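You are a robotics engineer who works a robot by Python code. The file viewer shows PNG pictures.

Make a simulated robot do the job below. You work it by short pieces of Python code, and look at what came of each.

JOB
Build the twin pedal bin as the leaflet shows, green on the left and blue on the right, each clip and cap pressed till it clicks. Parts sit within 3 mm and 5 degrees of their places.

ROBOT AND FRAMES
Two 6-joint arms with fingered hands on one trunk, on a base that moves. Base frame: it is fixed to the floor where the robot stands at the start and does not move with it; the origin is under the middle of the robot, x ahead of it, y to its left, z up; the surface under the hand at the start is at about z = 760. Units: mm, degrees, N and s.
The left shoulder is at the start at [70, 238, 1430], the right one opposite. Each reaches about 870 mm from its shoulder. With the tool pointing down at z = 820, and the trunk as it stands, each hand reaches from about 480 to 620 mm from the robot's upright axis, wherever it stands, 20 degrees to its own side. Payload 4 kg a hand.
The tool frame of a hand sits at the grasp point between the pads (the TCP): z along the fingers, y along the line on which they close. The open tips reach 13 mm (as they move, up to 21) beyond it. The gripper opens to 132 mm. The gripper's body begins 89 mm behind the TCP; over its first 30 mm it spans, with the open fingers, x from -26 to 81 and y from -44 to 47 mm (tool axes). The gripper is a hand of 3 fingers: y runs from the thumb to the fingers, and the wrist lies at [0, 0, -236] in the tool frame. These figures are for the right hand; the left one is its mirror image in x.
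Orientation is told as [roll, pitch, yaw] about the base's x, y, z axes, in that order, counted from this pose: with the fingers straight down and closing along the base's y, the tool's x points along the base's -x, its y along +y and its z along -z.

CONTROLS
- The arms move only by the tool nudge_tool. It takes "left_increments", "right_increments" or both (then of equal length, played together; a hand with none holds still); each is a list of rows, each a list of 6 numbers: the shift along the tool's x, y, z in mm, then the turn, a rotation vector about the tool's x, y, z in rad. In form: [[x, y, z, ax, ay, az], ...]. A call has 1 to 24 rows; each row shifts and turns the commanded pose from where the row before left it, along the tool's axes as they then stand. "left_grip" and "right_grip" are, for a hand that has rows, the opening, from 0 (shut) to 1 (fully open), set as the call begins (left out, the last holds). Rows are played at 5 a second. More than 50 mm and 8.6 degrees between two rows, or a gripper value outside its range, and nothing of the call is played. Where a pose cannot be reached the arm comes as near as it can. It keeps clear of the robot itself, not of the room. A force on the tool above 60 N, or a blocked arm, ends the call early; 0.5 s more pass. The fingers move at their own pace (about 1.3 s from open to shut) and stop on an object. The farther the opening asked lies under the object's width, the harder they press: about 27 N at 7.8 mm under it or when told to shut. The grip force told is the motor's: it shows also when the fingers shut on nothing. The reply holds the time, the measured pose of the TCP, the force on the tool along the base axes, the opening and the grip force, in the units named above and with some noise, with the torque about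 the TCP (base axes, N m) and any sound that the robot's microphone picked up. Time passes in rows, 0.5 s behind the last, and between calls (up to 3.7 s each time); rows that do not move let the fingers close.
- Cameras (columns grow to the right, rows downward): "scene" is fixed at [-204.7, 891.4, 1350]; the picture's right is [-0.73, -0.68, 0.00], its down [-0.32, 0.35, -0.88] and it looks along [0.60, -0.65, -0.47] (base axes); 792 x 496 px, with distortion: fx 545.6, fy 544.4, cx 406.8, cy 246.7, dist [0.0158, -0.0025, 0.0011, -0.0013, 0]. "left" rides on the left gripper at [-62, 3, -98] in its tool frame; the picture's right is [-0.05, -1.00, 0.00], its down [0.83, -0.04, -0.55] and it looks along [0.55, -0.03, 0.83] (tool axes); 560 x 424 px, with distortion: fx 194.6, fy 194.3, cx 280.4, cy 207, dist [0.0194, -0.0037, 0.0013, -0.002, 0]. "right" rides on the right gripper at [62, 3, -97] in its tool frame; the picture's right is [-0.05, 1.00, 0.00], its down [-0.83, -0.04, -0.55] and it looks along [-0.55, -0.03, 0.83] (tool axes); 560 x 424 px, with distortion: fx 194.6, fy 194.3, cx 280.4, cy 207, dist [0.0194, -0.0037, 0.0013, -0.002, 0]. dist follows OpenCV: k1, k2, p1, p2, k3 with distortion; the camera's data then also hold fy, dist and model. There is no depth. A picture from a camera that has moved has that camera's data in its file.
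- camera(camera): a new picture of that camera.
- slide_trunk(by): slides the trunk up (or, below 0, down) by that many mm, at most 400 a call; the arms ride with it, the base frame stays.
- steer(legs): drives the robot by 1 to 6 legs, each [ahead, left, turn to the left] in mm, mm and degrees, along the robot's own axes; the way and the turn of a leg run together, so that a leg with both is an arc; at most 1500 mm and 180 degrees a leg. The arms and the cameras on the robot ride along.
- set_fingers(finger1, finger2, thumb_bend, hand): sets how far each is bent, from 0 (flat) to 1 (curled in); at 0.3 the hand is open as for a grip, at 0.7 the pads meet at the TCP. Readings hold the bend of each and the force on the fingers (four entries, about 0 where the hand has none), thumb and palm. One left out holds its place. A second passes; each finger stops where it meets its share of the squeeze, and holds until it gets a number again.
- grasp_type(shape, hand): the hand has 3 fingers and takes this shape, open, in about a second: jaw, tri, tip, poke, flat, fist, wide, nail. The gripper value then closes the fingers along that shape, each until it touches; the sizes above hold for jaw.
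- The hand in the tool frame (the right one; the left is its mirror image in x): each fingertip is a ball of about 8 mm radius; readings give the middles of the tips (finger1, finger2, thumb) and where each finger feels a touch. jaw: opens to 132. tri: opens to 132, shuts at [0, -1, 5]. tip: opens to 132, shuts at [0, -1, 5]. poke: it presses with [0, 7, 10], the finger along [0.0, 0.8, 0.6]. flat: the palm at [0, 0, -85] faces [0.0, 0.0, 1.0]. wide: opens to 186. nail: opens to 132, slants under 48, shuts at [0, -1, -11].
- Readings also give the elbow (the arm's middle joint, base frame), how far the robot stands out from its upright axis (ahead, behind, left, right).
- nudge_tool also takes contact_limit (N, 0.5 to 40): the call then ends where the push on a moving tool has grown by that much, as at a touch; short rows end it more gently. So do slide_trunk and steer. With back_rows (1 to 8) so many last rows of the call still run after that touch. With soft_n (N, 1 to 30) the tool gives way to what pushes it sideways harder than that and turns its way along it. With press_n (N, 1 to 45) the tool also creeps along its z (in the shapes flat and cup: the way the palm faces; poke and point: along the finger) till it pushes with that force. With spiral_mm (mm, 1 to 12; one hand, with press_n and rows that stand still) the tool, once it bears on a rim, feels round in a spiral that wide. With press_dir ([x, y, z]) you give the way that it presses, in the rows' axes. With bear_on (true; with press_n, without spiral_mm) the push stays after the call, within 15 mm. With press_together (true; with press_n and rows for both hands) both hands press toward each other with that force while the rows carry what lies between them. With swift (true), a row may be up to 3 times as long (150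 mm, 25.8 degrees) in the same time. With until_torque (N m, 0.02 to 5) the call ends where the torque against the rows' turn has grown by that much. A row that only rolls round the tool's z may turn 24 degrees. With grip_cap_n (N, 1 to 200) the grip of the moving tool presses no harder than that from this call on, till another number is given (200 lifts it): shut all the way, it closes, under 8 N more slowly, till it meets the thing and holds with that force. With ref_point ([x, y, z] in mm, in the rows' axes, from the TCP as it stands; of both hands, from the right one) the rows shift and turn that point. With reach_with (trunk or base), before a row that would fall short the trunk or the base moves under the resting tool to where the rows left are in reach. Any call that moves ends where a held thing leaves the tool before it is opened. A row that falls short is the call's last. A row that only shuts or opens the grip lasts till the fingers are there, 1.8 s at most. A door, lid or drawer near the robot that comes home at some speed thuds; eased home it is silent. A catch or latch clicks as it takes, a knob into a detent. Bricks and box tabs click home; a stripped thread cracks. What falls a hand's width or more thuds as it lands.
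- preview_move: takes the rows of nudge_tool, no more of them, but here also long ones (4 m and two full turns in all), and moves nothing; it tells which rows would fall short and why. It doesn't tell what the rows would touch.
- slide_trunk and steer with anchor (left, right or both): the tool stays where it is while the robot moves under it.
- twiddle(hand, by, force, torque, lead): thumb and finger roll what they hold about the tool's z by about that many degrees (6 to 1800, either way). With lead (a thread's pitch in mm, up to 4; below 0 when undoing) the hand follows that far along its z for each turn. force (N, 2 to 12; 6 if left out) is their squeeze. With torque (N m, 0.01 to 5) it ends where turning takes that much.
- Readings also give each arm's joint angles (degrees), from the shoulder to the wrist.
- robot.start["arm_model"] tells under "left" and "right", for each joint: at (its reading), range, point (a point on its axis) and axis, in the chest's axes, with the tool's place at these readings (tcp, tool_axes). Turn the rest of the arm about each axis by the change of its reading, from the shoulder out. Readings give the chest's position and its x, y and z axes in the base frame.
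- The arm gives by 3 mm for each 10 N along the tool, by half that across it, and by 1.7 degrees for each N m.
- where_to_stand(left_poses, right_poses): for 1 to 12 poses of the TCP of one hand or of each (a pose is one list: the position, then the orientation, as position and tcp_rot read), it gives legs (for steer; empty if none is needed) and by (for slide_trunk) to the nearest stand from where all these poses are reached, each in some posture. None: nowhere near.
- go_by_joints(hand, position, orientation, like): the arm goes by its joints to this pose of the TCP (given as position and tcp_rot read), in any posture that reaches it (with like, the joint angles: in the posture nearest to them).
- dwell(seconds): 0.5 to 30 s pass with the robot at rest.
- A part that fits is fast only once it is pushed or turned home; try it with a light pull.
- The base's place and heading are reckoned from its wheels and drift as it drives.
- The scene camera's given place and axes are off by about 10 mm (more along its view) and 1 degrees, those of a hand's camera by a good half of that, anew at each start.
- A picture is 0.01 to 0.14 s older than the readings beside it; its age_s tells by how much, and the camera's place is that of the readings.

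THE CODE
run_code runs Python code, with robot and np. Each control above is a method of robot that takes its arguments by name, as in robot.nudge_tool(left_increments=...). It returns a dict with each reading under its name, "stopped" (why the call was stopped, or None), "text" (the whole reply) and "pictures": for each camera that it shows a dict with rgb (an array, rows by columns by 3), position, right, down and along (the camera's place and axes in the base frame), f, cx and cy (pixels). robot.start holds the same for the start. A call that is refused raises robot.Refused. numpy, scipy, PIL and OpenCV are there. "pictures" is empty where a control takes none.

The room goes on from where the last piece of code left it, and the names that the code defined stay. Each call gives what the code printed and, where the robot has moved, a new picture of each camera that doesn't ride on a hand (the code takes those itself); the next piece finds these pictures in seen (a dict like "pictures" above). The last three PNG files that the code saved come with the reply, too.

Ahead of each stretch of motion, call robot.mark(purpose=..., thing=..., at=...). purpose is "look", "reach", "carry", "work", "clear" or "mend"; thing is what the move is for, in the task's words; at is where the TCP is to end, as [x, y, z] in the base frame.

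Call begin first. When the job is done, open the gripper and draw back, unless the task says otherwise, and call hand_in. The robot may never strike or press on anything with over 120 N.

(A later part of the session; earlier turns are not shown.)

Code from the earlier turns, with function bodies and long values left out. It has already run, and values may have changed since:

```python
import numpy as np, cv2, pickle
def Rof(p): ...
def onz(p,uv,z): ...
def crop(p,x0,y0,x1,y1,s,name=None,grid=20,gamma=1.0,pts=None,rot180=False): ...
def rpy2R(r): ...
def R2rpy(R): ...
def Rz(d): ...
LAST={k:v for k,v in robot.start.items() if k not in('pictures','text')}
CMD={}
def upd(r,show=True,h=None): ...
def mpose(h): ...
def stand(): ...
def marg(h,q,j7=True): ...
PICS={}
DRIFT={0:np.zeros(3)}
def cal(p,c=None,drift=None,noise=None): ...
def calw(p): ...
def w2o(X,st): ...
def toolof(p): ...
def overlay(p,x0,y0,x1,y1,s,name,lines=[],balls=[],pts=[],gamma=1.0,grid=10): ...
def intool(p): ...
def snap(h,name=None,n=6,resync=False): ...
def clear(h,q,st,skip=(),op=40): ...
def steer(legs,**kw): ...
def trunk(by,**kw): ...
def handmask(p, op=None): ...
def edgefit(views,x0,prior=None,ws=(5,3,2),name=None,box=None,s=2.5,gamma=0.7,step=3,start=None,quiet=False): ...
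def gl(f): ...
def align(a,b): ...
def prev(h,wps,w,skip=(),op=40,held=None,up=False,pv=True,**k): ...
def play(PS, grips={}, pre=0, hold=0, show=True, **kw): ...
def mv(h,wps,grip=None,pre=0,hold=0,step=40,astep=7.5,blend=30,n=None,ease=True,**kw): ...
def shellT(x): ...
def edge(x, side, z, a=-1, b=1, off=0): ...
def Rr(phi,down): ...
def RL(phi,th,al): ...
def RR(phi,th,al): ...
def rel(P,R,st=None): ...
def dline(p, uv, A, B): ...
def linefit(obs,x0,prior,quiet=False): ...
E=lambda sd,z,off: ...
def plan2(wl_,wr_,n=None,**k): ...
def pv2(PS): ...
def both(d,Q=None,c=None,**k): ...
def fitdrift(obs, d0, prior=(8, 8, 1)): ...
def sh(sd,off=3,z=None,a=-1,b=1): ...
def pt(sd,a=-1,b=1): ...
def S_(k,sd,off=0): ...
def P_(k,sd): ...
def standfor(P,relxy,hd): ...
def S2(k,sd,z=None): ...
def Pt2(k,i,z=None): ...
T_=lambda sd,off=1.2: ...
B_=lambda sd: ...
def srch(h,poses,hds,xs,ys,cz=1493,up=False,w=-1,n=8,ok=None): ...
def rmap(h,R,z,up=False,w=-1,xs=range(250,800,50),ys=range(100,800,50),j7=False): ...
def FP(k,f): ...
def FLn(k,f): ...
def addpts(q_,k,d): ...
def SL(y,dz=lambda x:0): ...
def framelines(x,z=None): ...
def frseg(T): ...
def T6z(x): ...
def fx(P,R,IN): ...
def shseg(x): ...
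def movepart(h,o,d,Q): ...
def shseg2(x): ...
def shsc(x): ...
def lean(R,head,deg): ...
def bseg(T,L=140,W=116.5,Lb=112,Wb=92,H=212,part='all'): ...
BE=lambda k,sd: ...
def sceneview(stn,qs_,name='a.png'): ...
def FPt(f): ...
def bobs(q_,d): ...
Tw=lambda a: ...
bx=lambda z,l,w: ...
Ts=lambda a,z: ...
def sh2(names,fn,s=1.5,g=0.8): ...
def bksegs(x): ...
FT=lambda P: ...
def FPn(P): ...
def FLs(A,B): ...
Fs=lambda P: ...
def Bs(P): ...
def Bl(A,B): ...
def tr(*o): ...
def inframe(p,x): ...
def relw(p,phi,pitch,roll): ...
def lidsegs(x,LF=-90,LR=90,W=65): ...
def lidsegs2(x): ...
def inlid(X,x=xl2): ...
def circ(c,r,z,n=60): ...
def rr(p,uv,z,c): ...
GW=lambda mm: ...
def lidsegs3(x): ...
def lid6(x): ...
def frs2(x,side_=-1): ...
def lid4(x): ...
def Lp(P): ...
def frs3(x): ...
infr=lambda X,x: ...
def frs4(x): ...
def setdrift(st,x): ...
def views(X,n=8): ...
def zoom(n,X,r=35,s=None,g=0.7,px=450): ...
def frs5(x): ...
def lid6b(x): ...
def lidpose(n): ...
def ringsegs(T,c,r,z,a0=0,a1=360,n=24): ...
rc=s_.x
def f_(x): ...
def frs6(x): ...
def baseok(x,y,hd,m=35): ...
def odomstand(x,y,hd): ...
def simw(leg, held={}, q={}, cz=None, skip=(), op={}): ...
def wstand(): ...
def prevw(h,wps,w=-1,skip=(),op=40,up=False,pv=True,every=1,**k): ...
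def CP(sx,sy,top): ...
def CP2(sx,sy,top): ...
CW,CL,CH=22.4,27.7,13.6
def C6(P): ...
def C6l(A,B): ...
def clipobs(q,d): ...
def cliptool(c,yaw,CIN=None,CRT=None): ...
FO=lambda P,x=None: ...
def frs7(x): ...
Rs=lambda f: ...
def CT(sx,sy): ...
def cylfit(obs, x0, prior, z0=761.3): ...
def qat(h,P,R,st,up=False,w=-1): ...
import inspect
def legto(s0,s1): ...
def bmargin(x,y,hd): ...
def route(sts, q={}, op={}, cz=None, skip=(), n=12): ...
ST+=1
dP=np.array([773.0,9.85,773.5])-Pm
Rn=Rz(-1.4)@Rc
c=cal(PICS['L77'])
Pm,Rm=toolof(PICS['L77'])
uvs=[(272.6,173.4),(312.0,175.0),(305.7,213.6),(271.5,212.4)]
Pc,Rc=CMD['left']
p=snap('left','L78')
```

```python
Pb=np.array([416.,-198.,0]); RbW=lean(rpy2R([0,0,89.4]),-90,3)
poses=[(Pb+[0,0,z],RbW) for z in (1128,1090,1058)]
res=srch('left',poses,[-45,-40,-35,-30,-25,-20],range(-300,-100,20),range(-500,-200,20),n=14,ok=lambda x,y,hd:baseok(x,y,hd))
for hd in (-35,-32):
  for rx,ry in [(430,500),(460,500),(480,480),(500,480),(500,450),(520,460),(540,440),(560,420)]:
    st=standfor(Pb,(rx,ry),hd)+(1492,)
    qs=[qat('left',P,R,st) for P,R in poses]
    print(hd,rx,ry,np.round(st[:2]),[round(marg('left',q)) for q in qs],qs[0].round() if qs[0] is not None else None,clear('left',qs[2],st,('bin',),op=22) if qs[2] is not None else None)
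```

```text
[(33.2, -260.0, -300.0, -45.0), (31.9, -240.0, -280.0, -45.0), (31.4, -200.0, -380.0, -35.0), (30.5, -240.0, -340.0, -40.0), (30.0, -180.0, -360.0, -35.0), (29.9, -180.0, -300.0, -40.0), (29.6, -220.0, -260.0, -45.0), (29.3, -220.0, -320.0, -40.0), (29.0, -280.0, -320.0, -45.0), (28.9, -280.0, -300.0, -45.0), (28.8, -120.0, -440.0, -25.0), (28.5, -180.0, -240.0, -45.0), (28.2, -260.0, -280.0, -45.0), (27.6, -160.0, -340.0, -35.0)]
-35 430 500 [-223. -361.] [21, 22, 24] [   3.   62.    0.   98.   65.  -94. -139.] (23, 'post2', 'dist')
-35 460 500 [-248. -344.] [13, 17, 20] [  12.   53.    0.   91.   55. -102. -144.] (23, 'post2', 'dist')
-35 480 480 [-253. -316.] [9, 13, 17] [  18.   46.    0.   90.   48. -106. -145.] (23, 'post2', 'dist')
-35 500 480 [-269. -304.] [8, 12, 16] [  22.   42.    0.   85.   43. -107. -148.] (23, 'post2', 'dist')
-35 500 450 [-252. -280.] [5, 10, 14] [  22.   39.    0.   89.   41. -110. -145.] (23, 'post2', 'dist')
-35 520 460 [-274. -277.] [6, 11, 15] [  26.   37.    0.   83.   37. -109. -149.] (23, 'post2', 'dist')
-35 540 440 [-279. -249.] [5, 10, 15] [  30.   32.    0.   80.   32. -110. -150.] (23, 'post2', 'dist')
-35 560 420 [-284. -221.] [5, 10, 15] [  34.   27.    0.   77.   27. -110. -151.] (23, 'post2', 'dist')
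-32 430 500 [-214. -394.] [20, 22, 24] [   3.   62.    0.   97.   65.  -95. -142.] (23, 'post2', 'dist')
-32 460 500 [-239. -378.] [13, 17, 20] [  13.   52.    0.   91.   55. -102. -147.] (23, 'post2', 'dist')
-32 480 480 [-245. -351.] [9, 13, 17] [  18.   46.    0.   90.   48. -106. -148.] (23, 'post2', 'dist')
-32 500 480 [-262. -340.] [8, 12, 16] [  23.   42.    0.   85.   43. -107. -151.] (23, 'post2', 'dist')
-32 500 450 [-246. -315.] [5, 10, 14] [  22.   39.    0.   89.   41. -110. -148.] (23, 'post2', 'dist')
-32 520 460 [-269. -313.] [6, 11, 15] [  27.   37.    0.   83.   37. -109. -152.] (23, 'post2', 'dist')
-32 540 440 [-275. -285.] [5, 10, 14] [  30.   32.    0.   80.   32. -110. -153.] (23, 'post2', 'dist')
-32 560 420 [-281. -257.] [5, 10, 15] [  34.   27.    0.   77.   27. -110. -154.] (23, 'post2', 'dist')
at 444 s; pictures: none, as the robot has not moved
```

```python
Pc,Rc=CMD['left']
Pe,_=rel([430,500,958],np.eye(3))
Wc=[(Pc+[0,1.3,25],Rc),(np.array([760,70,860.]),Rc),(Pe,Rc)]
prevw('left',Wc,op=22,step=35)
```

```text
[774.  11. 792.] [  36.   10.    0.   48.   11.  -83. -153.] 19 (18, 'wall', 'knuckle')
[769.  31. 820.] [  32.   13.    0.   60.   13.  -91. -152.] 20 (21, 'wall', 'knuckle')
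[764.  55. 845.] [  28.   16.    0.   69.   17.  -97. -152.] 18 (25, 'wall', 'knuckle')
[759.  82. 866.] [  25.   20.    0.   77.   22. -101. -150.] 14 (28, 'wall', 'knuckle')
[755. 112. 883.] [  22.   26.    0.   82.   27. -103. -149.] 12 (29, 'wall', 'knuckle')
[752. 143. 900.] [  18.   32.    0.   87.   34. -104. -147.] 11 (30, 'wall', 'knuckle')
[749. 173. 916.] [  15.   39.    0.   91.   41. -104. -145.] 11 (32, 'wall', 'knuckle')
[745. 203. 933.] [  11.   47.    0.   94.   50. -102. -143.] 13 (33, 'wall', 'knuckle')
[742. 234. 950.] [   6.   56.    0.   96.   59.  -98. -140.] 17 (34, 'wall', 'knuckle')
[740. 249. 958.] [   3.   62.    0.   97.   65.  -94. -139.] 21 (35, 'wall', 'knuckle')
10 every row is in reach
left fingertips at the last pose, as now bent (base frame): [[723.0, 261.0, 95
at 444 s; pictures: scene
```

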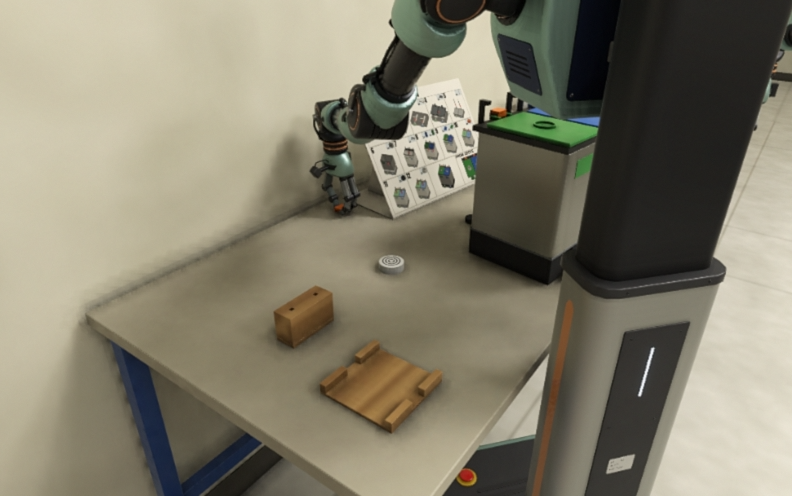

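```python
robot.mark(purpose='carry',thing='second hinge clip',at=[float(Pe[0]),float(Pe[1]),1128])
r=mv('left',Wc,step=32)
if not r['stopped'] and r['left_gripper_width']>15:
    r=trunk(170)
p=snap('left','L79'); crop(p,230,130,350,250,8,'a.png',grid=10); crop(p,0,0,560,424,2,'b.png')
```

```text
left t 447.0 pos [741.2 248.5 958. ] err [ 1.11 -0.64  0.  ] [0.  0.1 0.1] F [0.7, 0.8, -0.3] M [0.01, 0.03, -0.01] w 19.3 ff [4.5, 5.2, 0.0, 0.0, 9.7, 0.0] q [4.3, 60.2, 0.0, 97.2, 63.3, -95.9, -139.5] [[-11.6, 11.5, 5.1], [11.2, 11.2, 5.1], [0.0, -11.0, 4.5]]
time: 449.6 | left_position: [739.9, 249.0, 1126.2] | left_tcp_rot: [0.2, 2.9, 88.3] | left_force: [-0.8, -0.6, 0.3] | left_moment: [0.04, 0.0, -0.05] | left_gripper_width: 19.3 | left_grasp_force: 11.9 | left_finger forces: [4.5, 5.2, 0.0, 0.0, 9.6, 0.0] | left_fingertips: [[-11.6, 17.8, 4.6], [11.8, 17.6, 4.1], [-0.2, -17.2, 3.3]] | left_touch: [[-12.0, 12.5, 4.4], [11.5, 10.9, 5.3], [0.0, -11.1, 4.0]] | left_joint angles: [4.3, 60.2, 0.0, 97.1, 63.2, -96.0, -139.6] | right_position: [45.7, -647.7, 1119.6] | right_tcp_rot: [-0.1, -0.3, -149.5] | right_force: [-0.2, -0.3, 0.0] | right_moment: [-0.02, -0.03, 0.01] | right_gripper_width: 0.0 | right_grasp_force: 27.3 | right_finger forces: [0.0, 0.1, 0.0, 0.1, 0.0, 0.0] | right_fingertips: [[12.0, -1.5, 3.5], [-11.9, -0.6, 2.7], [0.2, -1.9, 0.9]] | right_joint angles: [-8.9, 78.2, 0.0, 79.6, 79.8, -79.3, 13.7] | robot x, y, heading: [99.4, 92.9, -35.6] | chest position: [100.6, 93.5, 1492.1] | stops so far: 1
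   left meas-cmd [-0.19 -0.14 -1.8 ]
   right meas-cmd [ 1.67  1.49 -1.79]
L79 tool [ 738.89  248.39 1125.9 ] [ 0.21  3.02 88.51] minus cmd [-1.2  -0.74 -2.1 ]
at 450 s; pictures: scene, a.png, b.png
```

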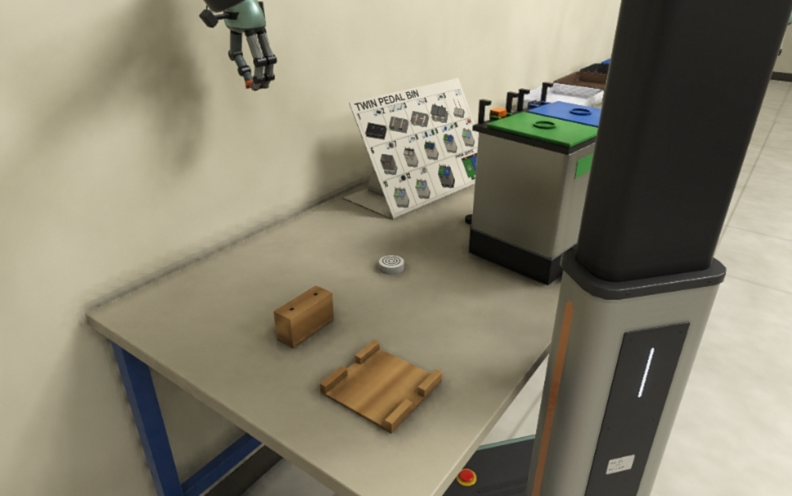

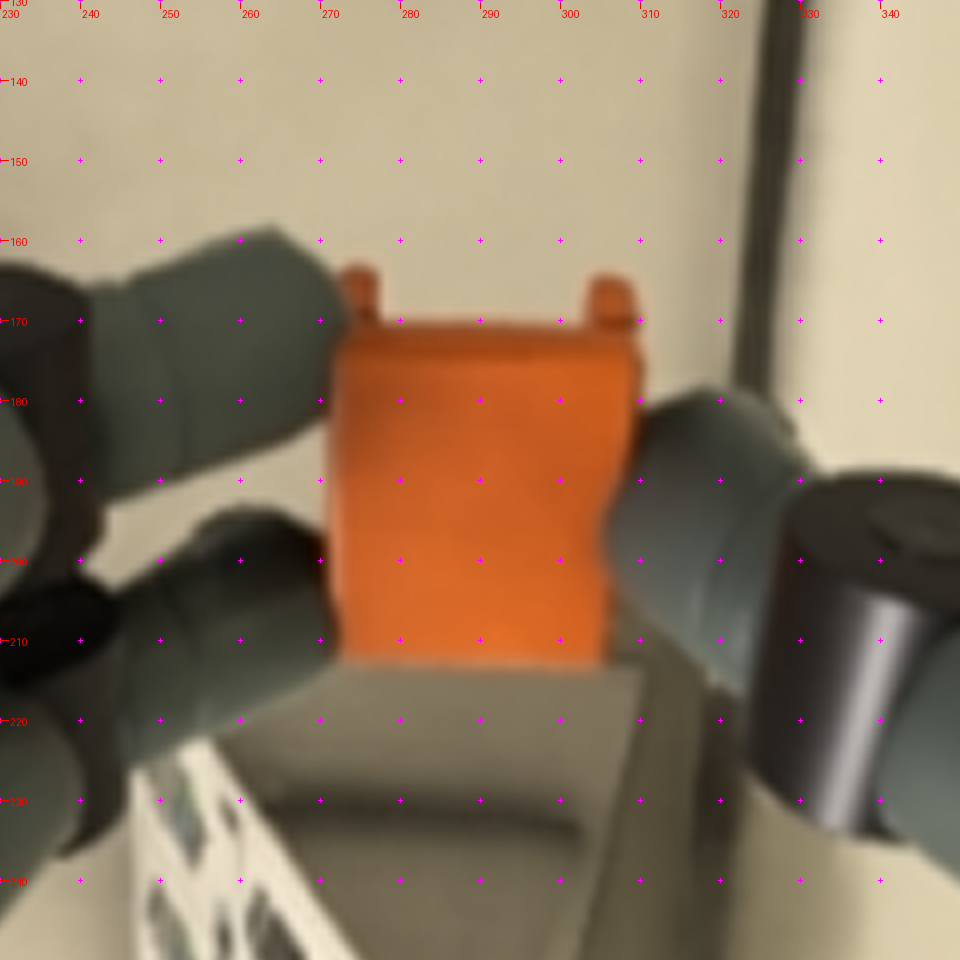

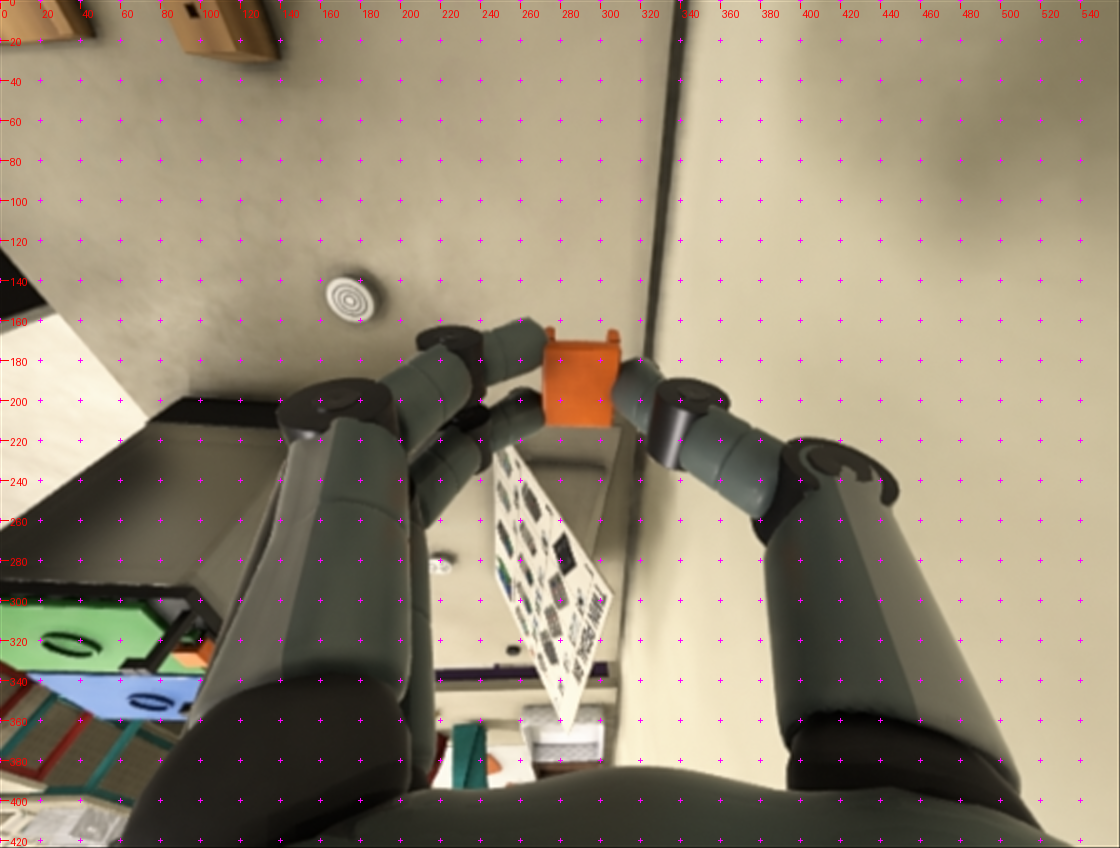

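```python
c=calw(PICS['R85'])
for n,uv in dict(red=(237,305),red2=(338,328),green=(110,278),green2=(222,302),purple=(358,95),tleg=(337,76),redline=(22,298)).items(): print(n,onz(c,uv,0).round())
print('next table corner',onz(c,(450,142),761).round(), 'our table',onz(c,(430,105),761).round())
stE=standfor(Pb,(430,500),-33.5); print(stE)
l,b=route([stE],n=30); print(np.round(l),b)
```

```text
red [-1965. -1283.     0.]
red2 [-1787. -2609.     0.]
green [-2141.   -14.     0.]
green2 [-1993. -1114.     0.]
purple [  284. -1003.     0.]
tleg [ 292. -850.    0.]
redline [-2968.   738.     0.]
next table corner [ 235. -998.  761.] our table [ 261. -893.  761.]
(np.float64(-218.5393961449114), np.float64(-377.61000734939904), -33.5)
[[  -5. -585.   -1.]] {'base': (44, 'col'), 'left': (34, 'wall', 'knuckle'), 'right': (364, 'bin', 'cam')}
at 450 s; pictures: none, as the robot has not moved
```

```python
robot.mark(purpose='carry',thing='second hinge clip',at=[float(v) for v in w2o([416,-198,1126],ST)])
r=steer(l); ST+=1; DRIFT[ST]=DRIFT[ST-1].copy(); print(r['stopped'],stand(),wstand())
r=upd(robot.dwell(seconds=0.8),False)
p=snap('left','L80'); crop(p,0,0,560,424,2,'a.png'); crop(p,200,90,380,270,5.5,'b.png',grid=10)
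```

```text
time: 452.8 | left_position: [392.4, -240.3, 1128.7] | left_tcp_rot: [0.1, 2.9, 87.5] | left_force: [-0.1, 0.4, -0.8] | left_moment: [-0.01, -0.05, 0.0] | left_gripper_width: 19.3 | left_grasp_force: 11.8 | left_finger forces: [4.5, 5.2, 0.0, 0.0, 9.7, 0.0] | left_fingertips: [[-11.6, 17.8, 4.6], [11.8, 17.6, 4.1], [-0.2, -17.2, 3.3]] | left_touch: [[-11.9, 11.5, 4.3], [10.7, 10.8, 5.0], [0.2, -10.8, 4.4]] | left_joint angles: [4.4, 60.2, 0.0, 97.1, 63.3, -96.0, -139.7] | right_position: [-315.2, -1125.9, 1120.7] | right_tcp_rot: [-0.3, -0.2, -150.3] | right_force: [-0.1, -0.3, -0.4] | right_moment: [0.0, 0.02, -0.01] | right_gripper_width: 0.0 | right_grasp_force: 27.2 | right_finger forces: [0.0, 0.0, 0.1, 0.1, 0.0, 0.1] | right_fingertips: [[12.0, -1.5, 3.5], [-11.9, -0.6, 2.7], [0.2, -1.9, 0.9]] | right_joint angles: [-9.0, 78.4, 0.0, 79.8, 80.0, -79.2, 13.8] | robot x, y, heading: [-250.4, -381.4, -36.1] | chest position: [-251.2, -385.7, 1493.1] | stops so far: 1
   left meas-cmd [ 0.77 -9.54  0.7 ] [ 0.1   0.11 -0.31]
   right meas-cmd [-2.96 -2.92 -0.69] [ 0.18 -0.02 -0.34]
None (-250.4, -381.4, -36.1, 1493.1) (np.float64(-218.62986832308854), np.float64(-382.68763177816993), np.float64(-32.87165850335652), 1493.1)
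L80 tool [ 392.99 -237.54 1128.62] [ 0.1   3.03 87.57] minus cmd [ 1.35 -6.78  0.62]
at 454 s; pictures: scene, a.png, b.png
```

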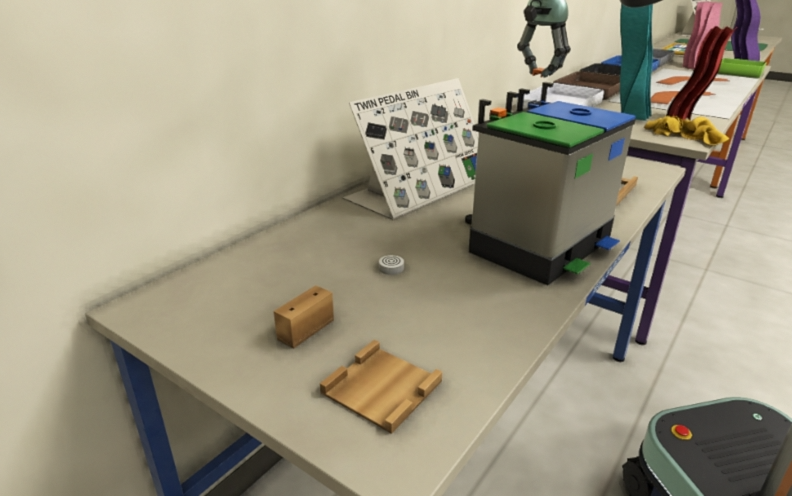

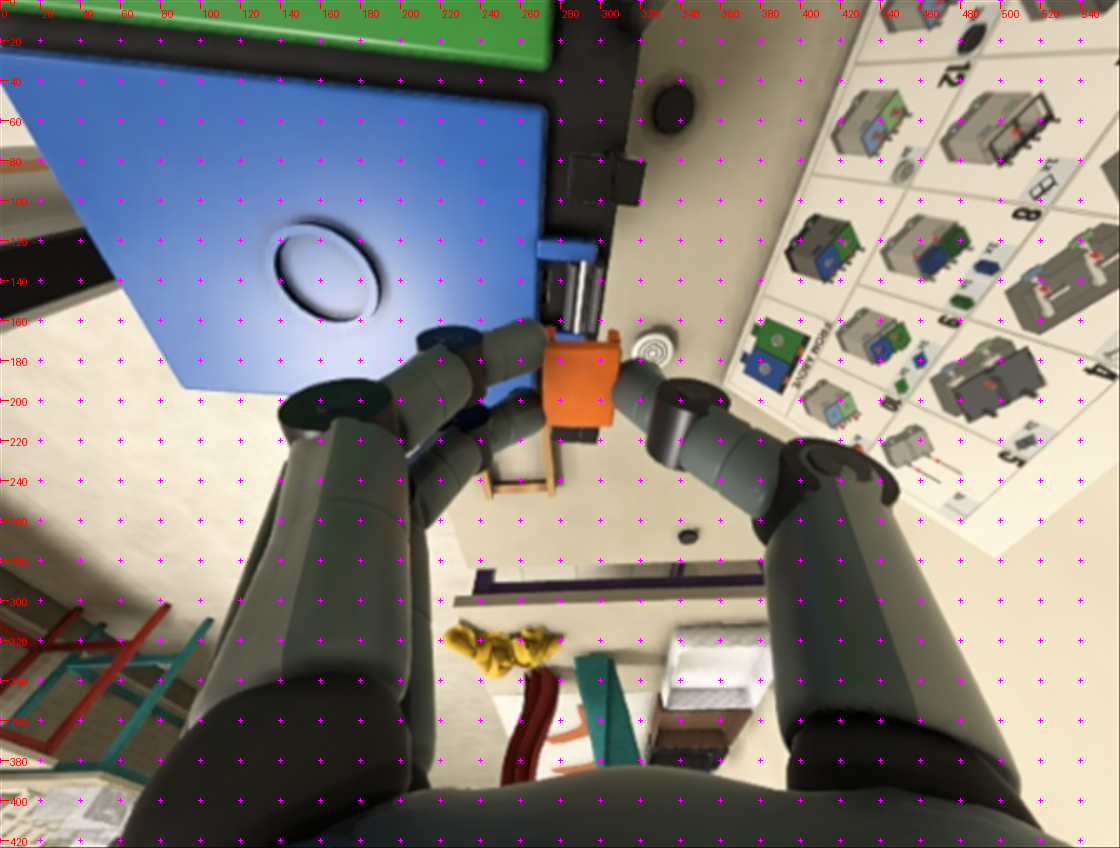

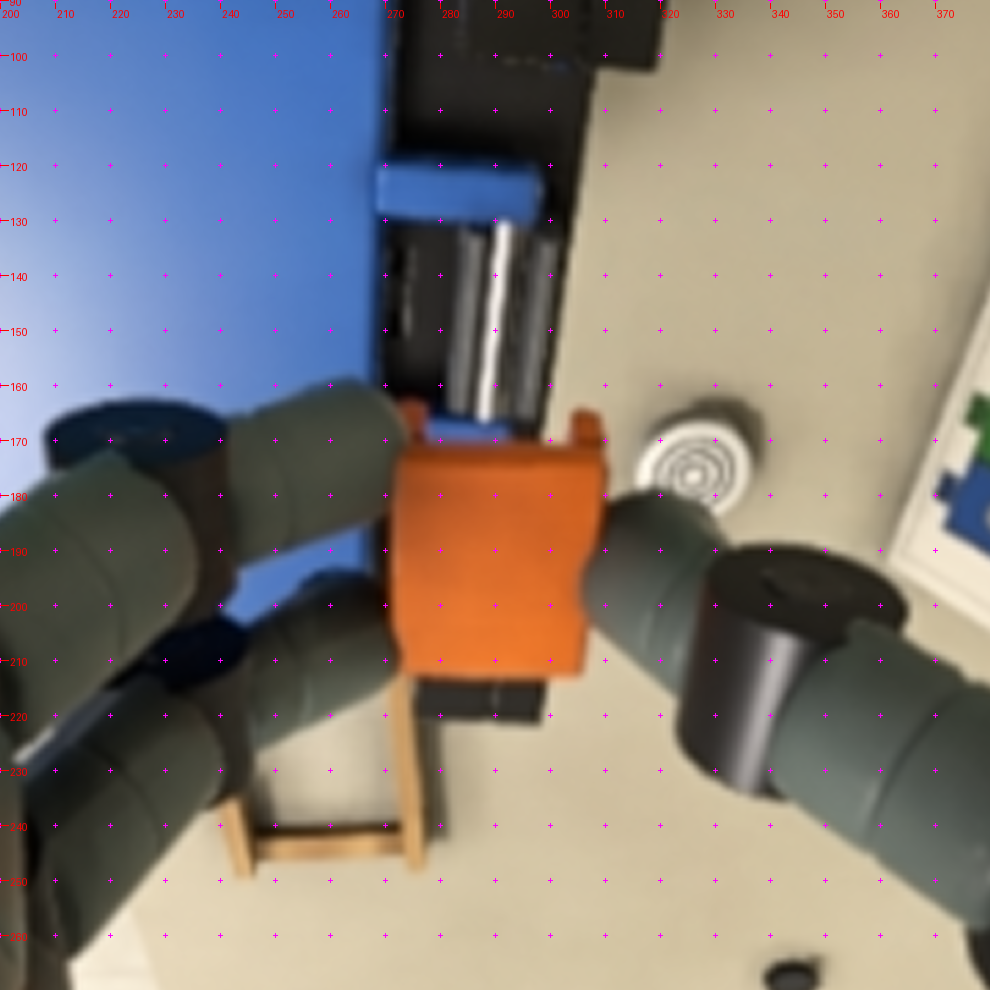

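```python
p=PICS['L80']; crop(p,255,105,325,180,13,'a.png',grid=5,gamma=0.6)
```

```text
(p, x0, y0, x1, y1, s, name, lines=[], balls=[], pts=[], gamma=1.0, grid=10)
at 454 s; pictures: a.png
```

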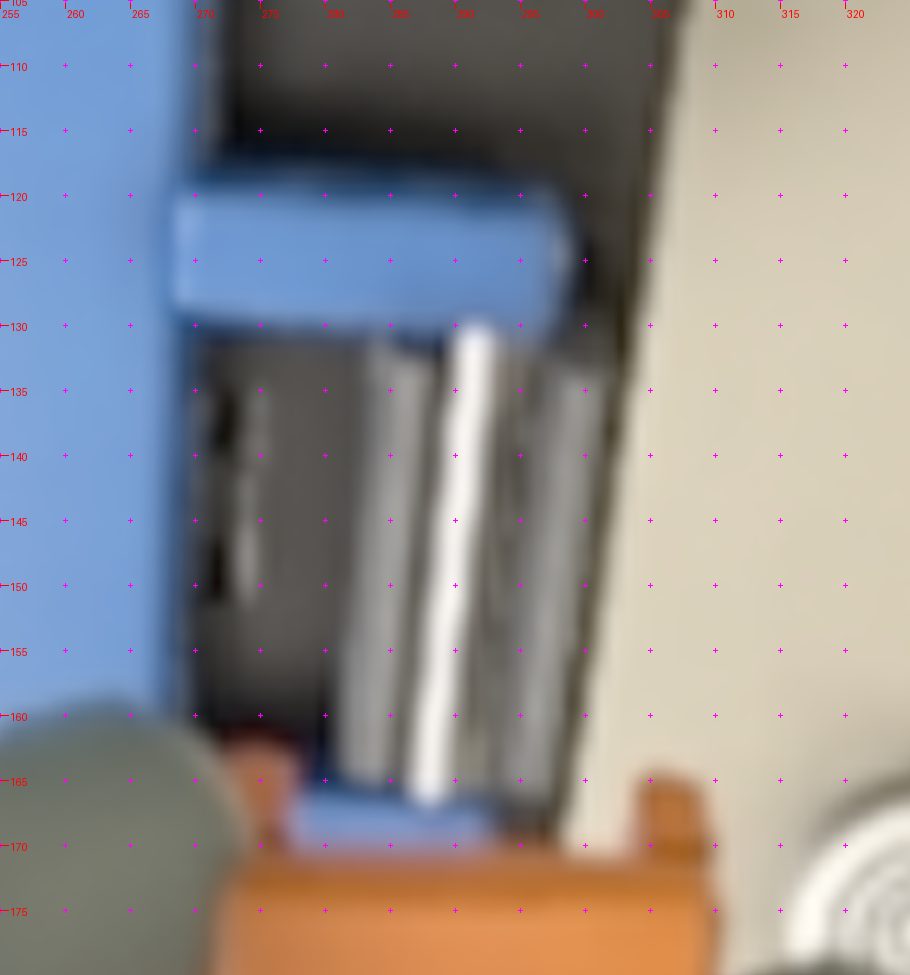

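```python
p=PICS['L80']; q=cal(p)
for z in (1059,1061):
    cs=np.array([onz(q,uv,z) for uv in [(283.7,132.2),(301.6,133.6),(297.3,166.6),(280.8,165.3)]]); print(z,cs.round(1).tolist(),cs.mean(0))
print('rear edge',[onz(q,uv,1046).round(1) for uv in [(316,40),(308.3,106),(303.5,135),(298.5,168)]])
print('lid left edge',[onz(q,uv,1053).round(1) for uv in [(40,28),(150,39),(265,52)]])
rcB=np.array([-9.3,-70.9,rc[2]]); print(rc)
def frs8(x):
    T=lambda P:Rz(x[2])@np.array(P,float)+[x[0],x[1],x[3]]
    S=[([109.8,2,0],[109.8,-10,0]),([109.8,-42,0],[109.8,-84,0]),([92.4,-58,13.5],[92.4,-80,13.5]),([107.3,-58,13.5],[107.3,-80,13.5])]
    return [(T(a),T(b)) for a,b in S]+ringsegs(T,rcB,rc[2],12,0,360,10)
bc=cs.mean(0); x0=np.array([*(bc-Rz(-4)@[99.85,-70,0])[:2],-4,1046.5])
overlay(p,110,20,340,230,5,'a.png',lines=[s_[:2] for s_ in frs8(x0)],gamma=0.7,grid=20)
# clip in the tool
T=intool(p)
ob=[(T,C6([CW/2,CL/2,0]),[(310.3,175.2)]),(T,C6([CW/2,-CL/2,0]),[(305.2,214.0)]),(T,C6([-CW/2,-CL/2,0]),[(271.0,212.8)]),(T,C6([-CW/2,CL/2,0]),[(271.4,173.7)])]
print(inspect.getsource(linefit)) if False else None
Pk,Rk=toolof(PICS['L78']); print(Pk,R2rpy(Rk))
qk=cal(p); qk=dict(T); qk['position']=Pk+Rk@T['position']; qk['right'],qk['down'],qk['along']=Rof(T)@Rk.T
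d80={'tFL':[(271.4,173.7)],'tFR':[(271.0,212.8)],'fF':[(274.8,162.6)],'fB':[(306.3,164.2)],'eL':[(278,174),(305,175)],'eR':[(275,212.8),(302,214)],'eB':[(310,178),(306,208)]}
x80=linefit(clipobs(qk,d80),[775,9.5,774,0,0,-1.5],[9,9,3,6,6,6]); print(x80)
```

```text
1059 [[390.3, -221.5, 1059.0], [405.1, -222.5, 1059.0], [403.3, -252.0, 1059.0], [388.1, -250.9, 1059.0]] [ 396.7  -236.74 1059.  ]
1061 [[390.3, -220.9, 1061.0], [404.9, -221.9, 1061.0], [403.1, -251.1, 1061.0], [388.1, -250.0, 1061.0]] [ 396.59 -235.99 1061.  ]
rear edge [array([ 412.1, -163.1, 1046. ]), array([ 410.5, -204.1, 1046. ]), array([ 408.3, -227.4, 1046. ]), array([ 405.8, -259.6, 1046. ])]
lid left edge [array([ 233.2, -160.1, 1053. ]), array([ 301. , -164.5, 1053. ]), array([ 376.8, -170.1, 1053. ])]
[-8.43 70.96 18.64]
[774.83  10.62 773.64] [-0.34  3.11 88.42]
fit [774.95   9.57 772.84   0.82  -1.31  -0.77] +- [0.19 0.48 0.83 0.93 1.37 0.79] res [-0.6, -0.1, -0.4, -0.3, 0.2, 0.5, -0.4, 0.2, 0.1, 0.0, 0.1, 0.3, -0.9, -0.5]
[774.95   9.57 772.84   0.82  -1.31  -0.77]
at 454 s; pictures: a.png
```

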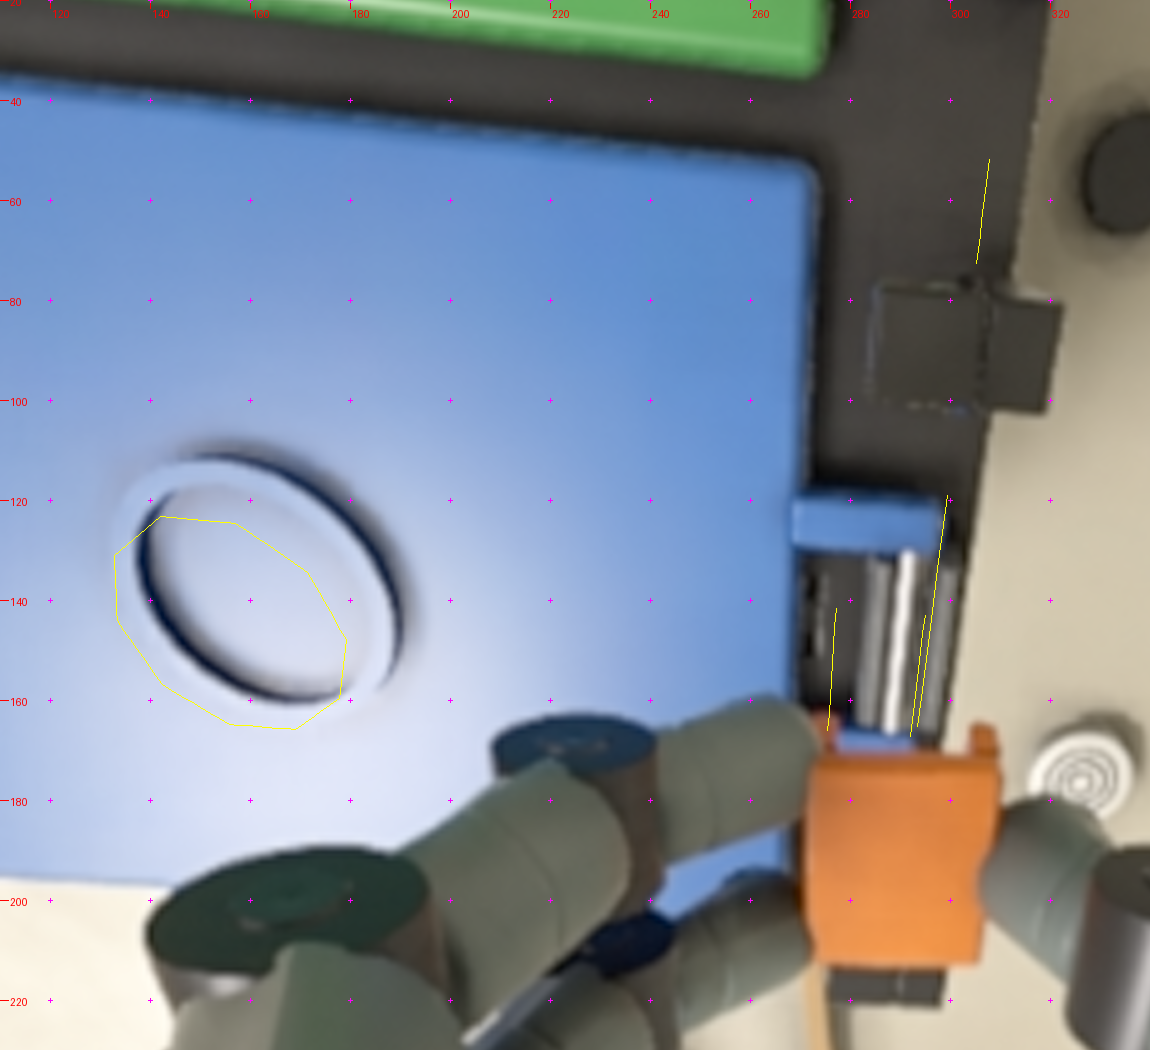

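```python
x0=np.array([*(np.array([396.65,-236.4,0])-Rz(-4)@[99.85,-70,0])[:2],-4,1046.5])
xf81=edgefit([(q,frs8,handmask(p))],x0,prior=[5,5,2,2],ws=(2.5,2),name=['a.png'],box=[(110,20,340,230)],s=5)
print(FPn([99.85,-70,13.5])(xf81))
```

```text
fit [ 302.91 -158.65   -3.93 1048.45] +- [0.15 0.17 0.18 0.25] [(0, 0, 8, 0.0, 0.1), (0, 1, 16, -0.2, 0.2), (0, 2, 4, -1.2, 1.2), (0, 3, 9, 0.6, 0.6), (0, 6, 4, -0.4, 0.6), (0, 7, 5, -0.6, 0.6), (0, 8, 5, -0.3, 0.5), (0, 9, 6, -0.1, 0.4), (0, 10, 6, -0.0, 0.2), (0, 11, 5, -0.1, 0.3), (0, 12, 4, -0.5, 0.5), (0, 13, 3, -0.2, 0.2)]
[ 397.72 -235.33 1061.95]
at 454 s; pictures: a.png
```

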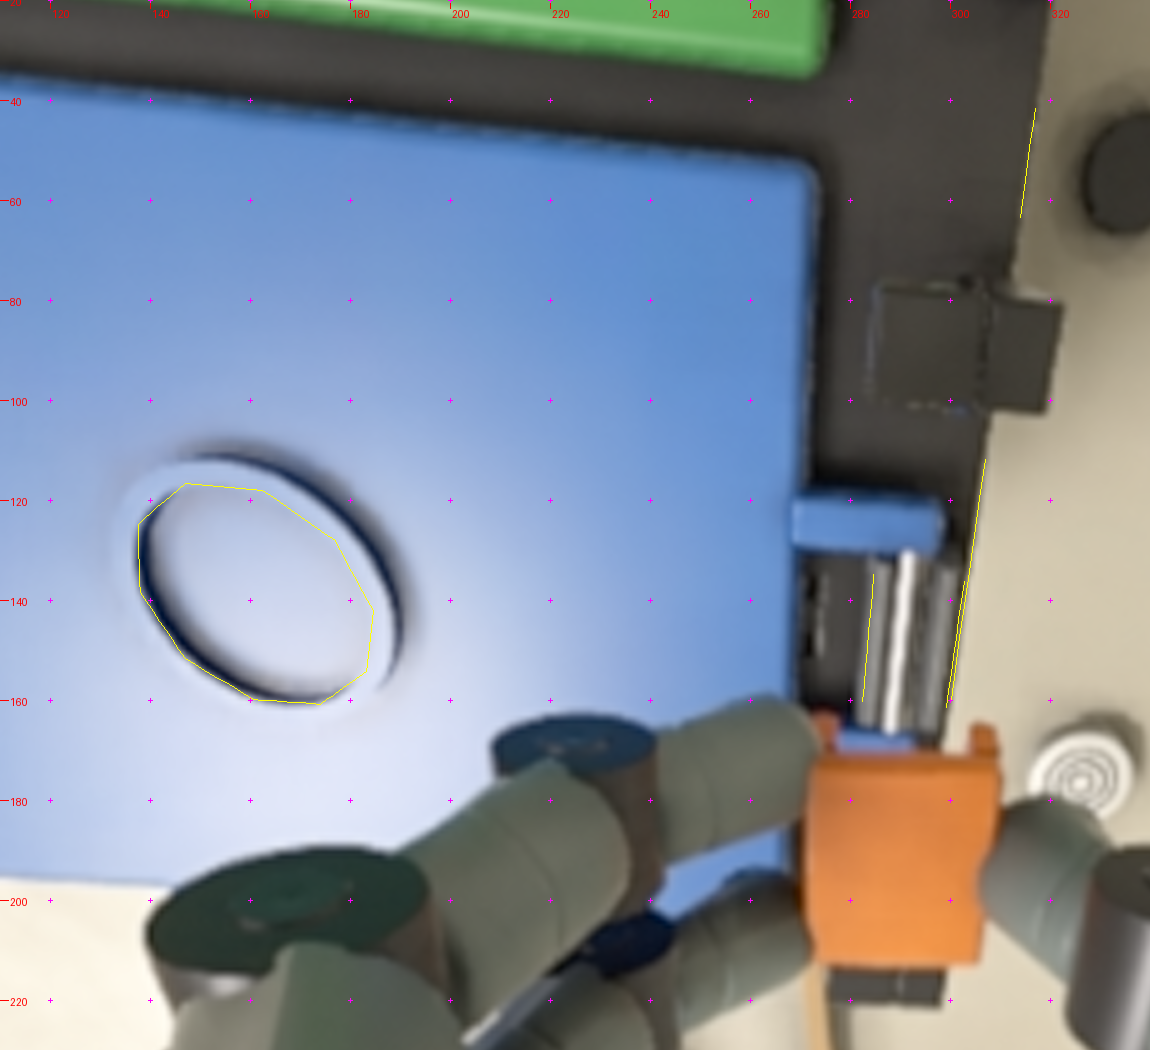

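```python
setdrift(ST,[302.2,-159.0,-3.95])
CINL=Rk.T@(np.array([774.9,9.9,773.4])-Pk); CRTL=Rk.T@Rz(-1.2); print(CINL)
Pt,Rt=cliptool([396.9,-235.7,1082.5],-3.95,CINL,CRTL); print(Pt,R2rpy(Rt))
Pm,Rm=toolof(PICS['L80']); Pc,Rc=CMD['left']; print(Pm,Pc,mpose('left')[0])
Pn=Pc+(Pt-Pm); Rn=Rt@Rm.T@Rc
robot.mark(purpose='carry',thing='second hinge clip',at=[396.9,-235.7,1067])
r=mv('left',[(Pn+[0,0,22],Rn),(Pn,Rn)],step=14,blend=10)
p=snap('left','L81'); crop(p,245,115,335,225,9,'a.png',grid=5,gamma=0.6)
```

```text
[12.68 32.68  3.35]
[ 0.7  -0.09  0.28]
[ 396.86 -234.98 1082.74] [-0.34  3.11 85.67]
[ 392.99 -237.54 1128.62] [ 391.63 -230.76 1128.  ] [ 393.8 -238.9 1128. ]
left t 455.8 pos [ 397.3 -237.5 1081.9] err [ 1.79 -9.3  -0.22] [ 0.2  0.1 -0.2] F [-0.8, 0.4, -0.8] M [0.03, -0.01, 0.0] w 19.7 ff [4.4, 5.4, 0.0, 0.1, 9.9, 0.0] q [3.8, 54.1, 0.0, 92.8, 56.6, -93.4, -145.6] [[-11.5, 11.7, 5.2], [11.0, 11.1, 5.3], [1.1, -11.1, 3.4]]
L81 tool [ 396.56 -236.67 1082.45] [-0.35  3.03 85.72] minus cmd [ 1.05 -8.47  0.32]
at 456 s; pictures: scene, a.png
```

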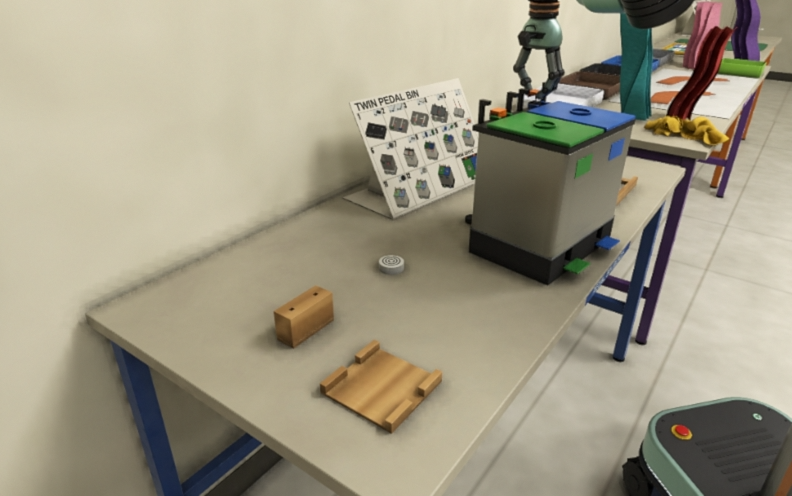

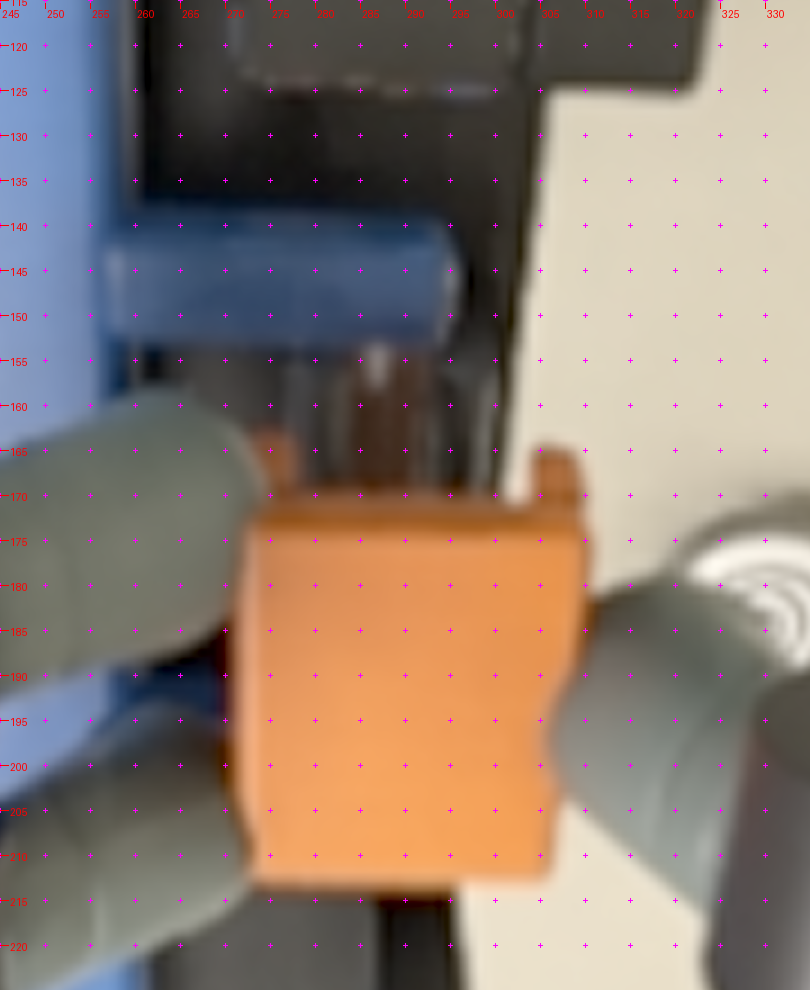

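```python
p=PICS['L81']; q=cal(p); Pm,Rm=toolof(p)
def frs9(x):
    T=lambda P:Rz(x[2])@np.array(P,float)+[x[0],x[1],x[3]]
    S=[([109.8,10,0],[109.8,-8,0]),([109.8,-34,0],[109.8,-60,0])]
    return [(T(a),T(b)) for a,b in S]+ringsegs(T,rcB,rc[2],12,0,360,12)
xf82=edgefit([(q,frs9,handmask(p))],[302.4,-159,-3.95,1048],prior=[5,5,1,2],ws=(3,2),name=['a.png'],box=[(80,50,340,230)],s=4.4,gamma=0.6)
print('bearing',FPn([99.85,-70,13.5])(xf82))
clipc=Pm+Rm@CINL; print('clip top',clipc,infr(clipc,xf82))
for uv in [(274.8,162.7),(307.0,164.5)]: print('foot',infr(onz(q,uv,clipc[2]-CH),xf82))
for uv in [(277,155),(300,156)]: print('bearing end',infr(onz(q,uv,xf82[3]+13.5),xf82))
for uv in [(260,153),(290,154),(260,142),(290,143)]: print('arm',infr(onz(q,uv,xf82[3]+10.5),xf82))
crop(p,265,140,315,180,18,'b.png',grid=5,gamma=0.45)
```

```text
fit [ 302.05 -160.02   -4.28 1047.71] +- [0.09 0.13 0.16 0.18] [(0, 0, 15, -0.0, 0.1), (0, 1, 12, 0.0, 0.1), (0, 2, 4, 0.0, 0.2), (0, 3, 2, -0.1, 0.1), (0, 4, 6, 0.1, 0.2), (0, 5, 5, 0.1, 0.3), (0, 6, 4, 0.0, 0.2), (0, 7, 5, 0.0, 0.4), (0, 8, 6, -0.0, 0.2), (0, 9, 6, -0.0, 0.1), (0, 10, 6, 0.2, 0.2), (0, 11, 4, 0.0, 0.1), (0, 12, 3, -0.4, 0.4), (0, 13, 4, 0.1, 0.1)]
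bearing [ 396.41 -237.27 1061.21]
clip top [ 396.6  -237.38 1082.21] [100.05 -70.1   34.5 ]
foot [ 90.71 -55.97  20.9 ]
foot [110.27 -56.22  20.9 ]
bearing end [ 91.92 -54.03  13.5 ]
bearing end [106.41 -54.    13.5 ]
arm [ 81.06 -54.42  10.5 ]
arm [100.25 -54.16  10.5 ]
arm [ 81.17 -47.4   10.5 ]
arm [ 99.7  -47.12  10.5 ]
at 456 s; pictures: a.png, b.png
```

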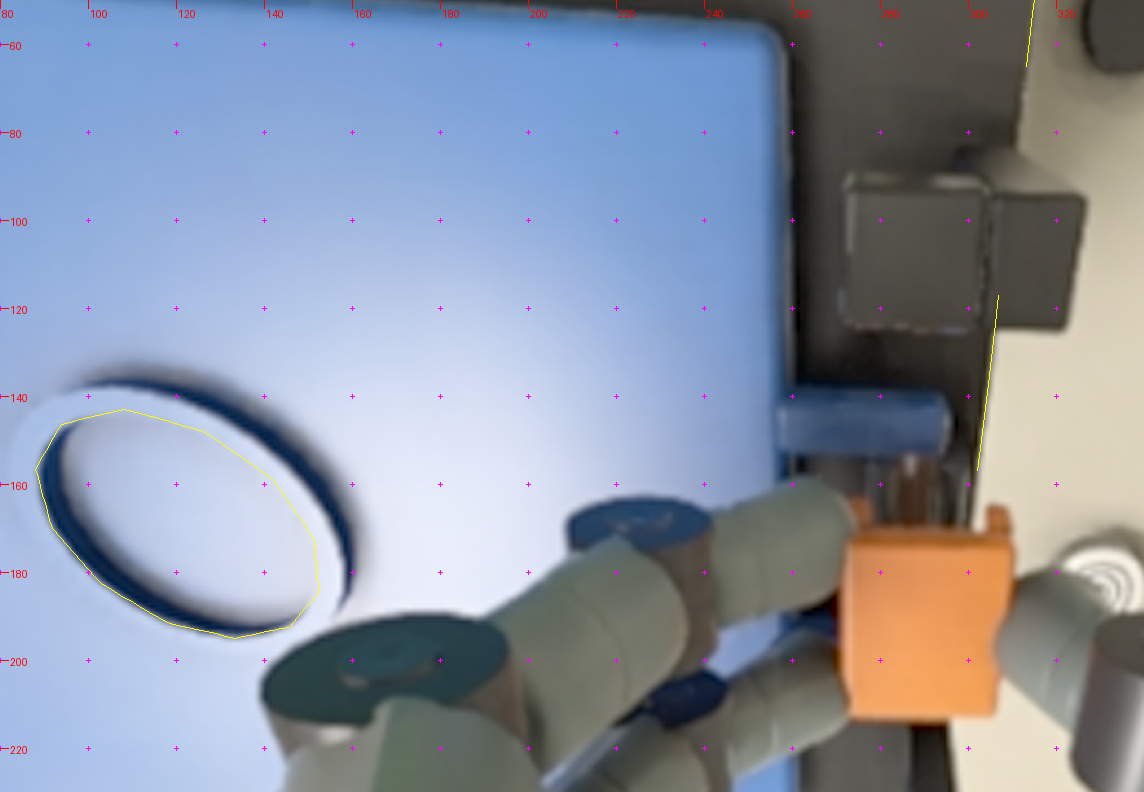

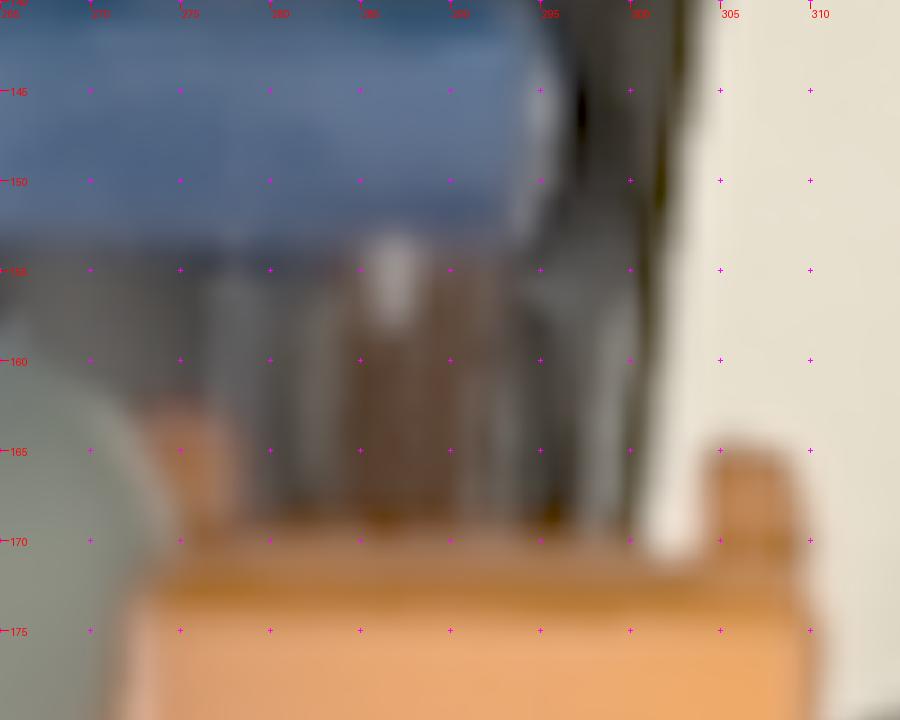

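```python
Pc,Rc=CMD['left']; d=Rz(-4.2)@[-0.9,0,0]
r=mv('left',[(Pc+d+[0,0,-5],Rc),(Pc+d+[0,0,-18],Rc)],step=3.5,blend=3,contact_limit=3,ease=False)
p=snap('left','L82'); crop(p,245,115,335,225,9,'a.png',grid=5,gamma=0.6); print(LAST['left_touch'])
```

```text
left t 457.6 pos [ 396.4 -237.4 1070. ] err [ 1.79 -9.26  5.88] [ 0.2  0.1 -0.2] F [-0.4, 0.2, 0.8] M [-0.01, -0.01, -0.02] w 19.8 ff [5.1, 5.4, 0.1, 0.1, 10.1, 0.0] q [3.4, 52.8, 0.0, 91.9, 55.2, -92.6, -146.3] [[-12.3, 11.3, 5.6], [11.6, 10.2, 5.2], [-0.5, -11.8, 4.6]]
STOPPED stopped in row 6 (left hand): the force on the tool changed by as much as was asked; the commanded pose now lies on the row's line, as far along as the tool got
L82 tool [ 396.   -237.62 1069.54] [-0.46  2.94 85.66] minus cmd [-0.2  -0.11 -0.23]
[[-12.3, 11.3, 5.6], [11.6, 10.2, 5.2], [-0.5, -11.8, 4.6]]
at 458 s; pictures: scene, a.png
```

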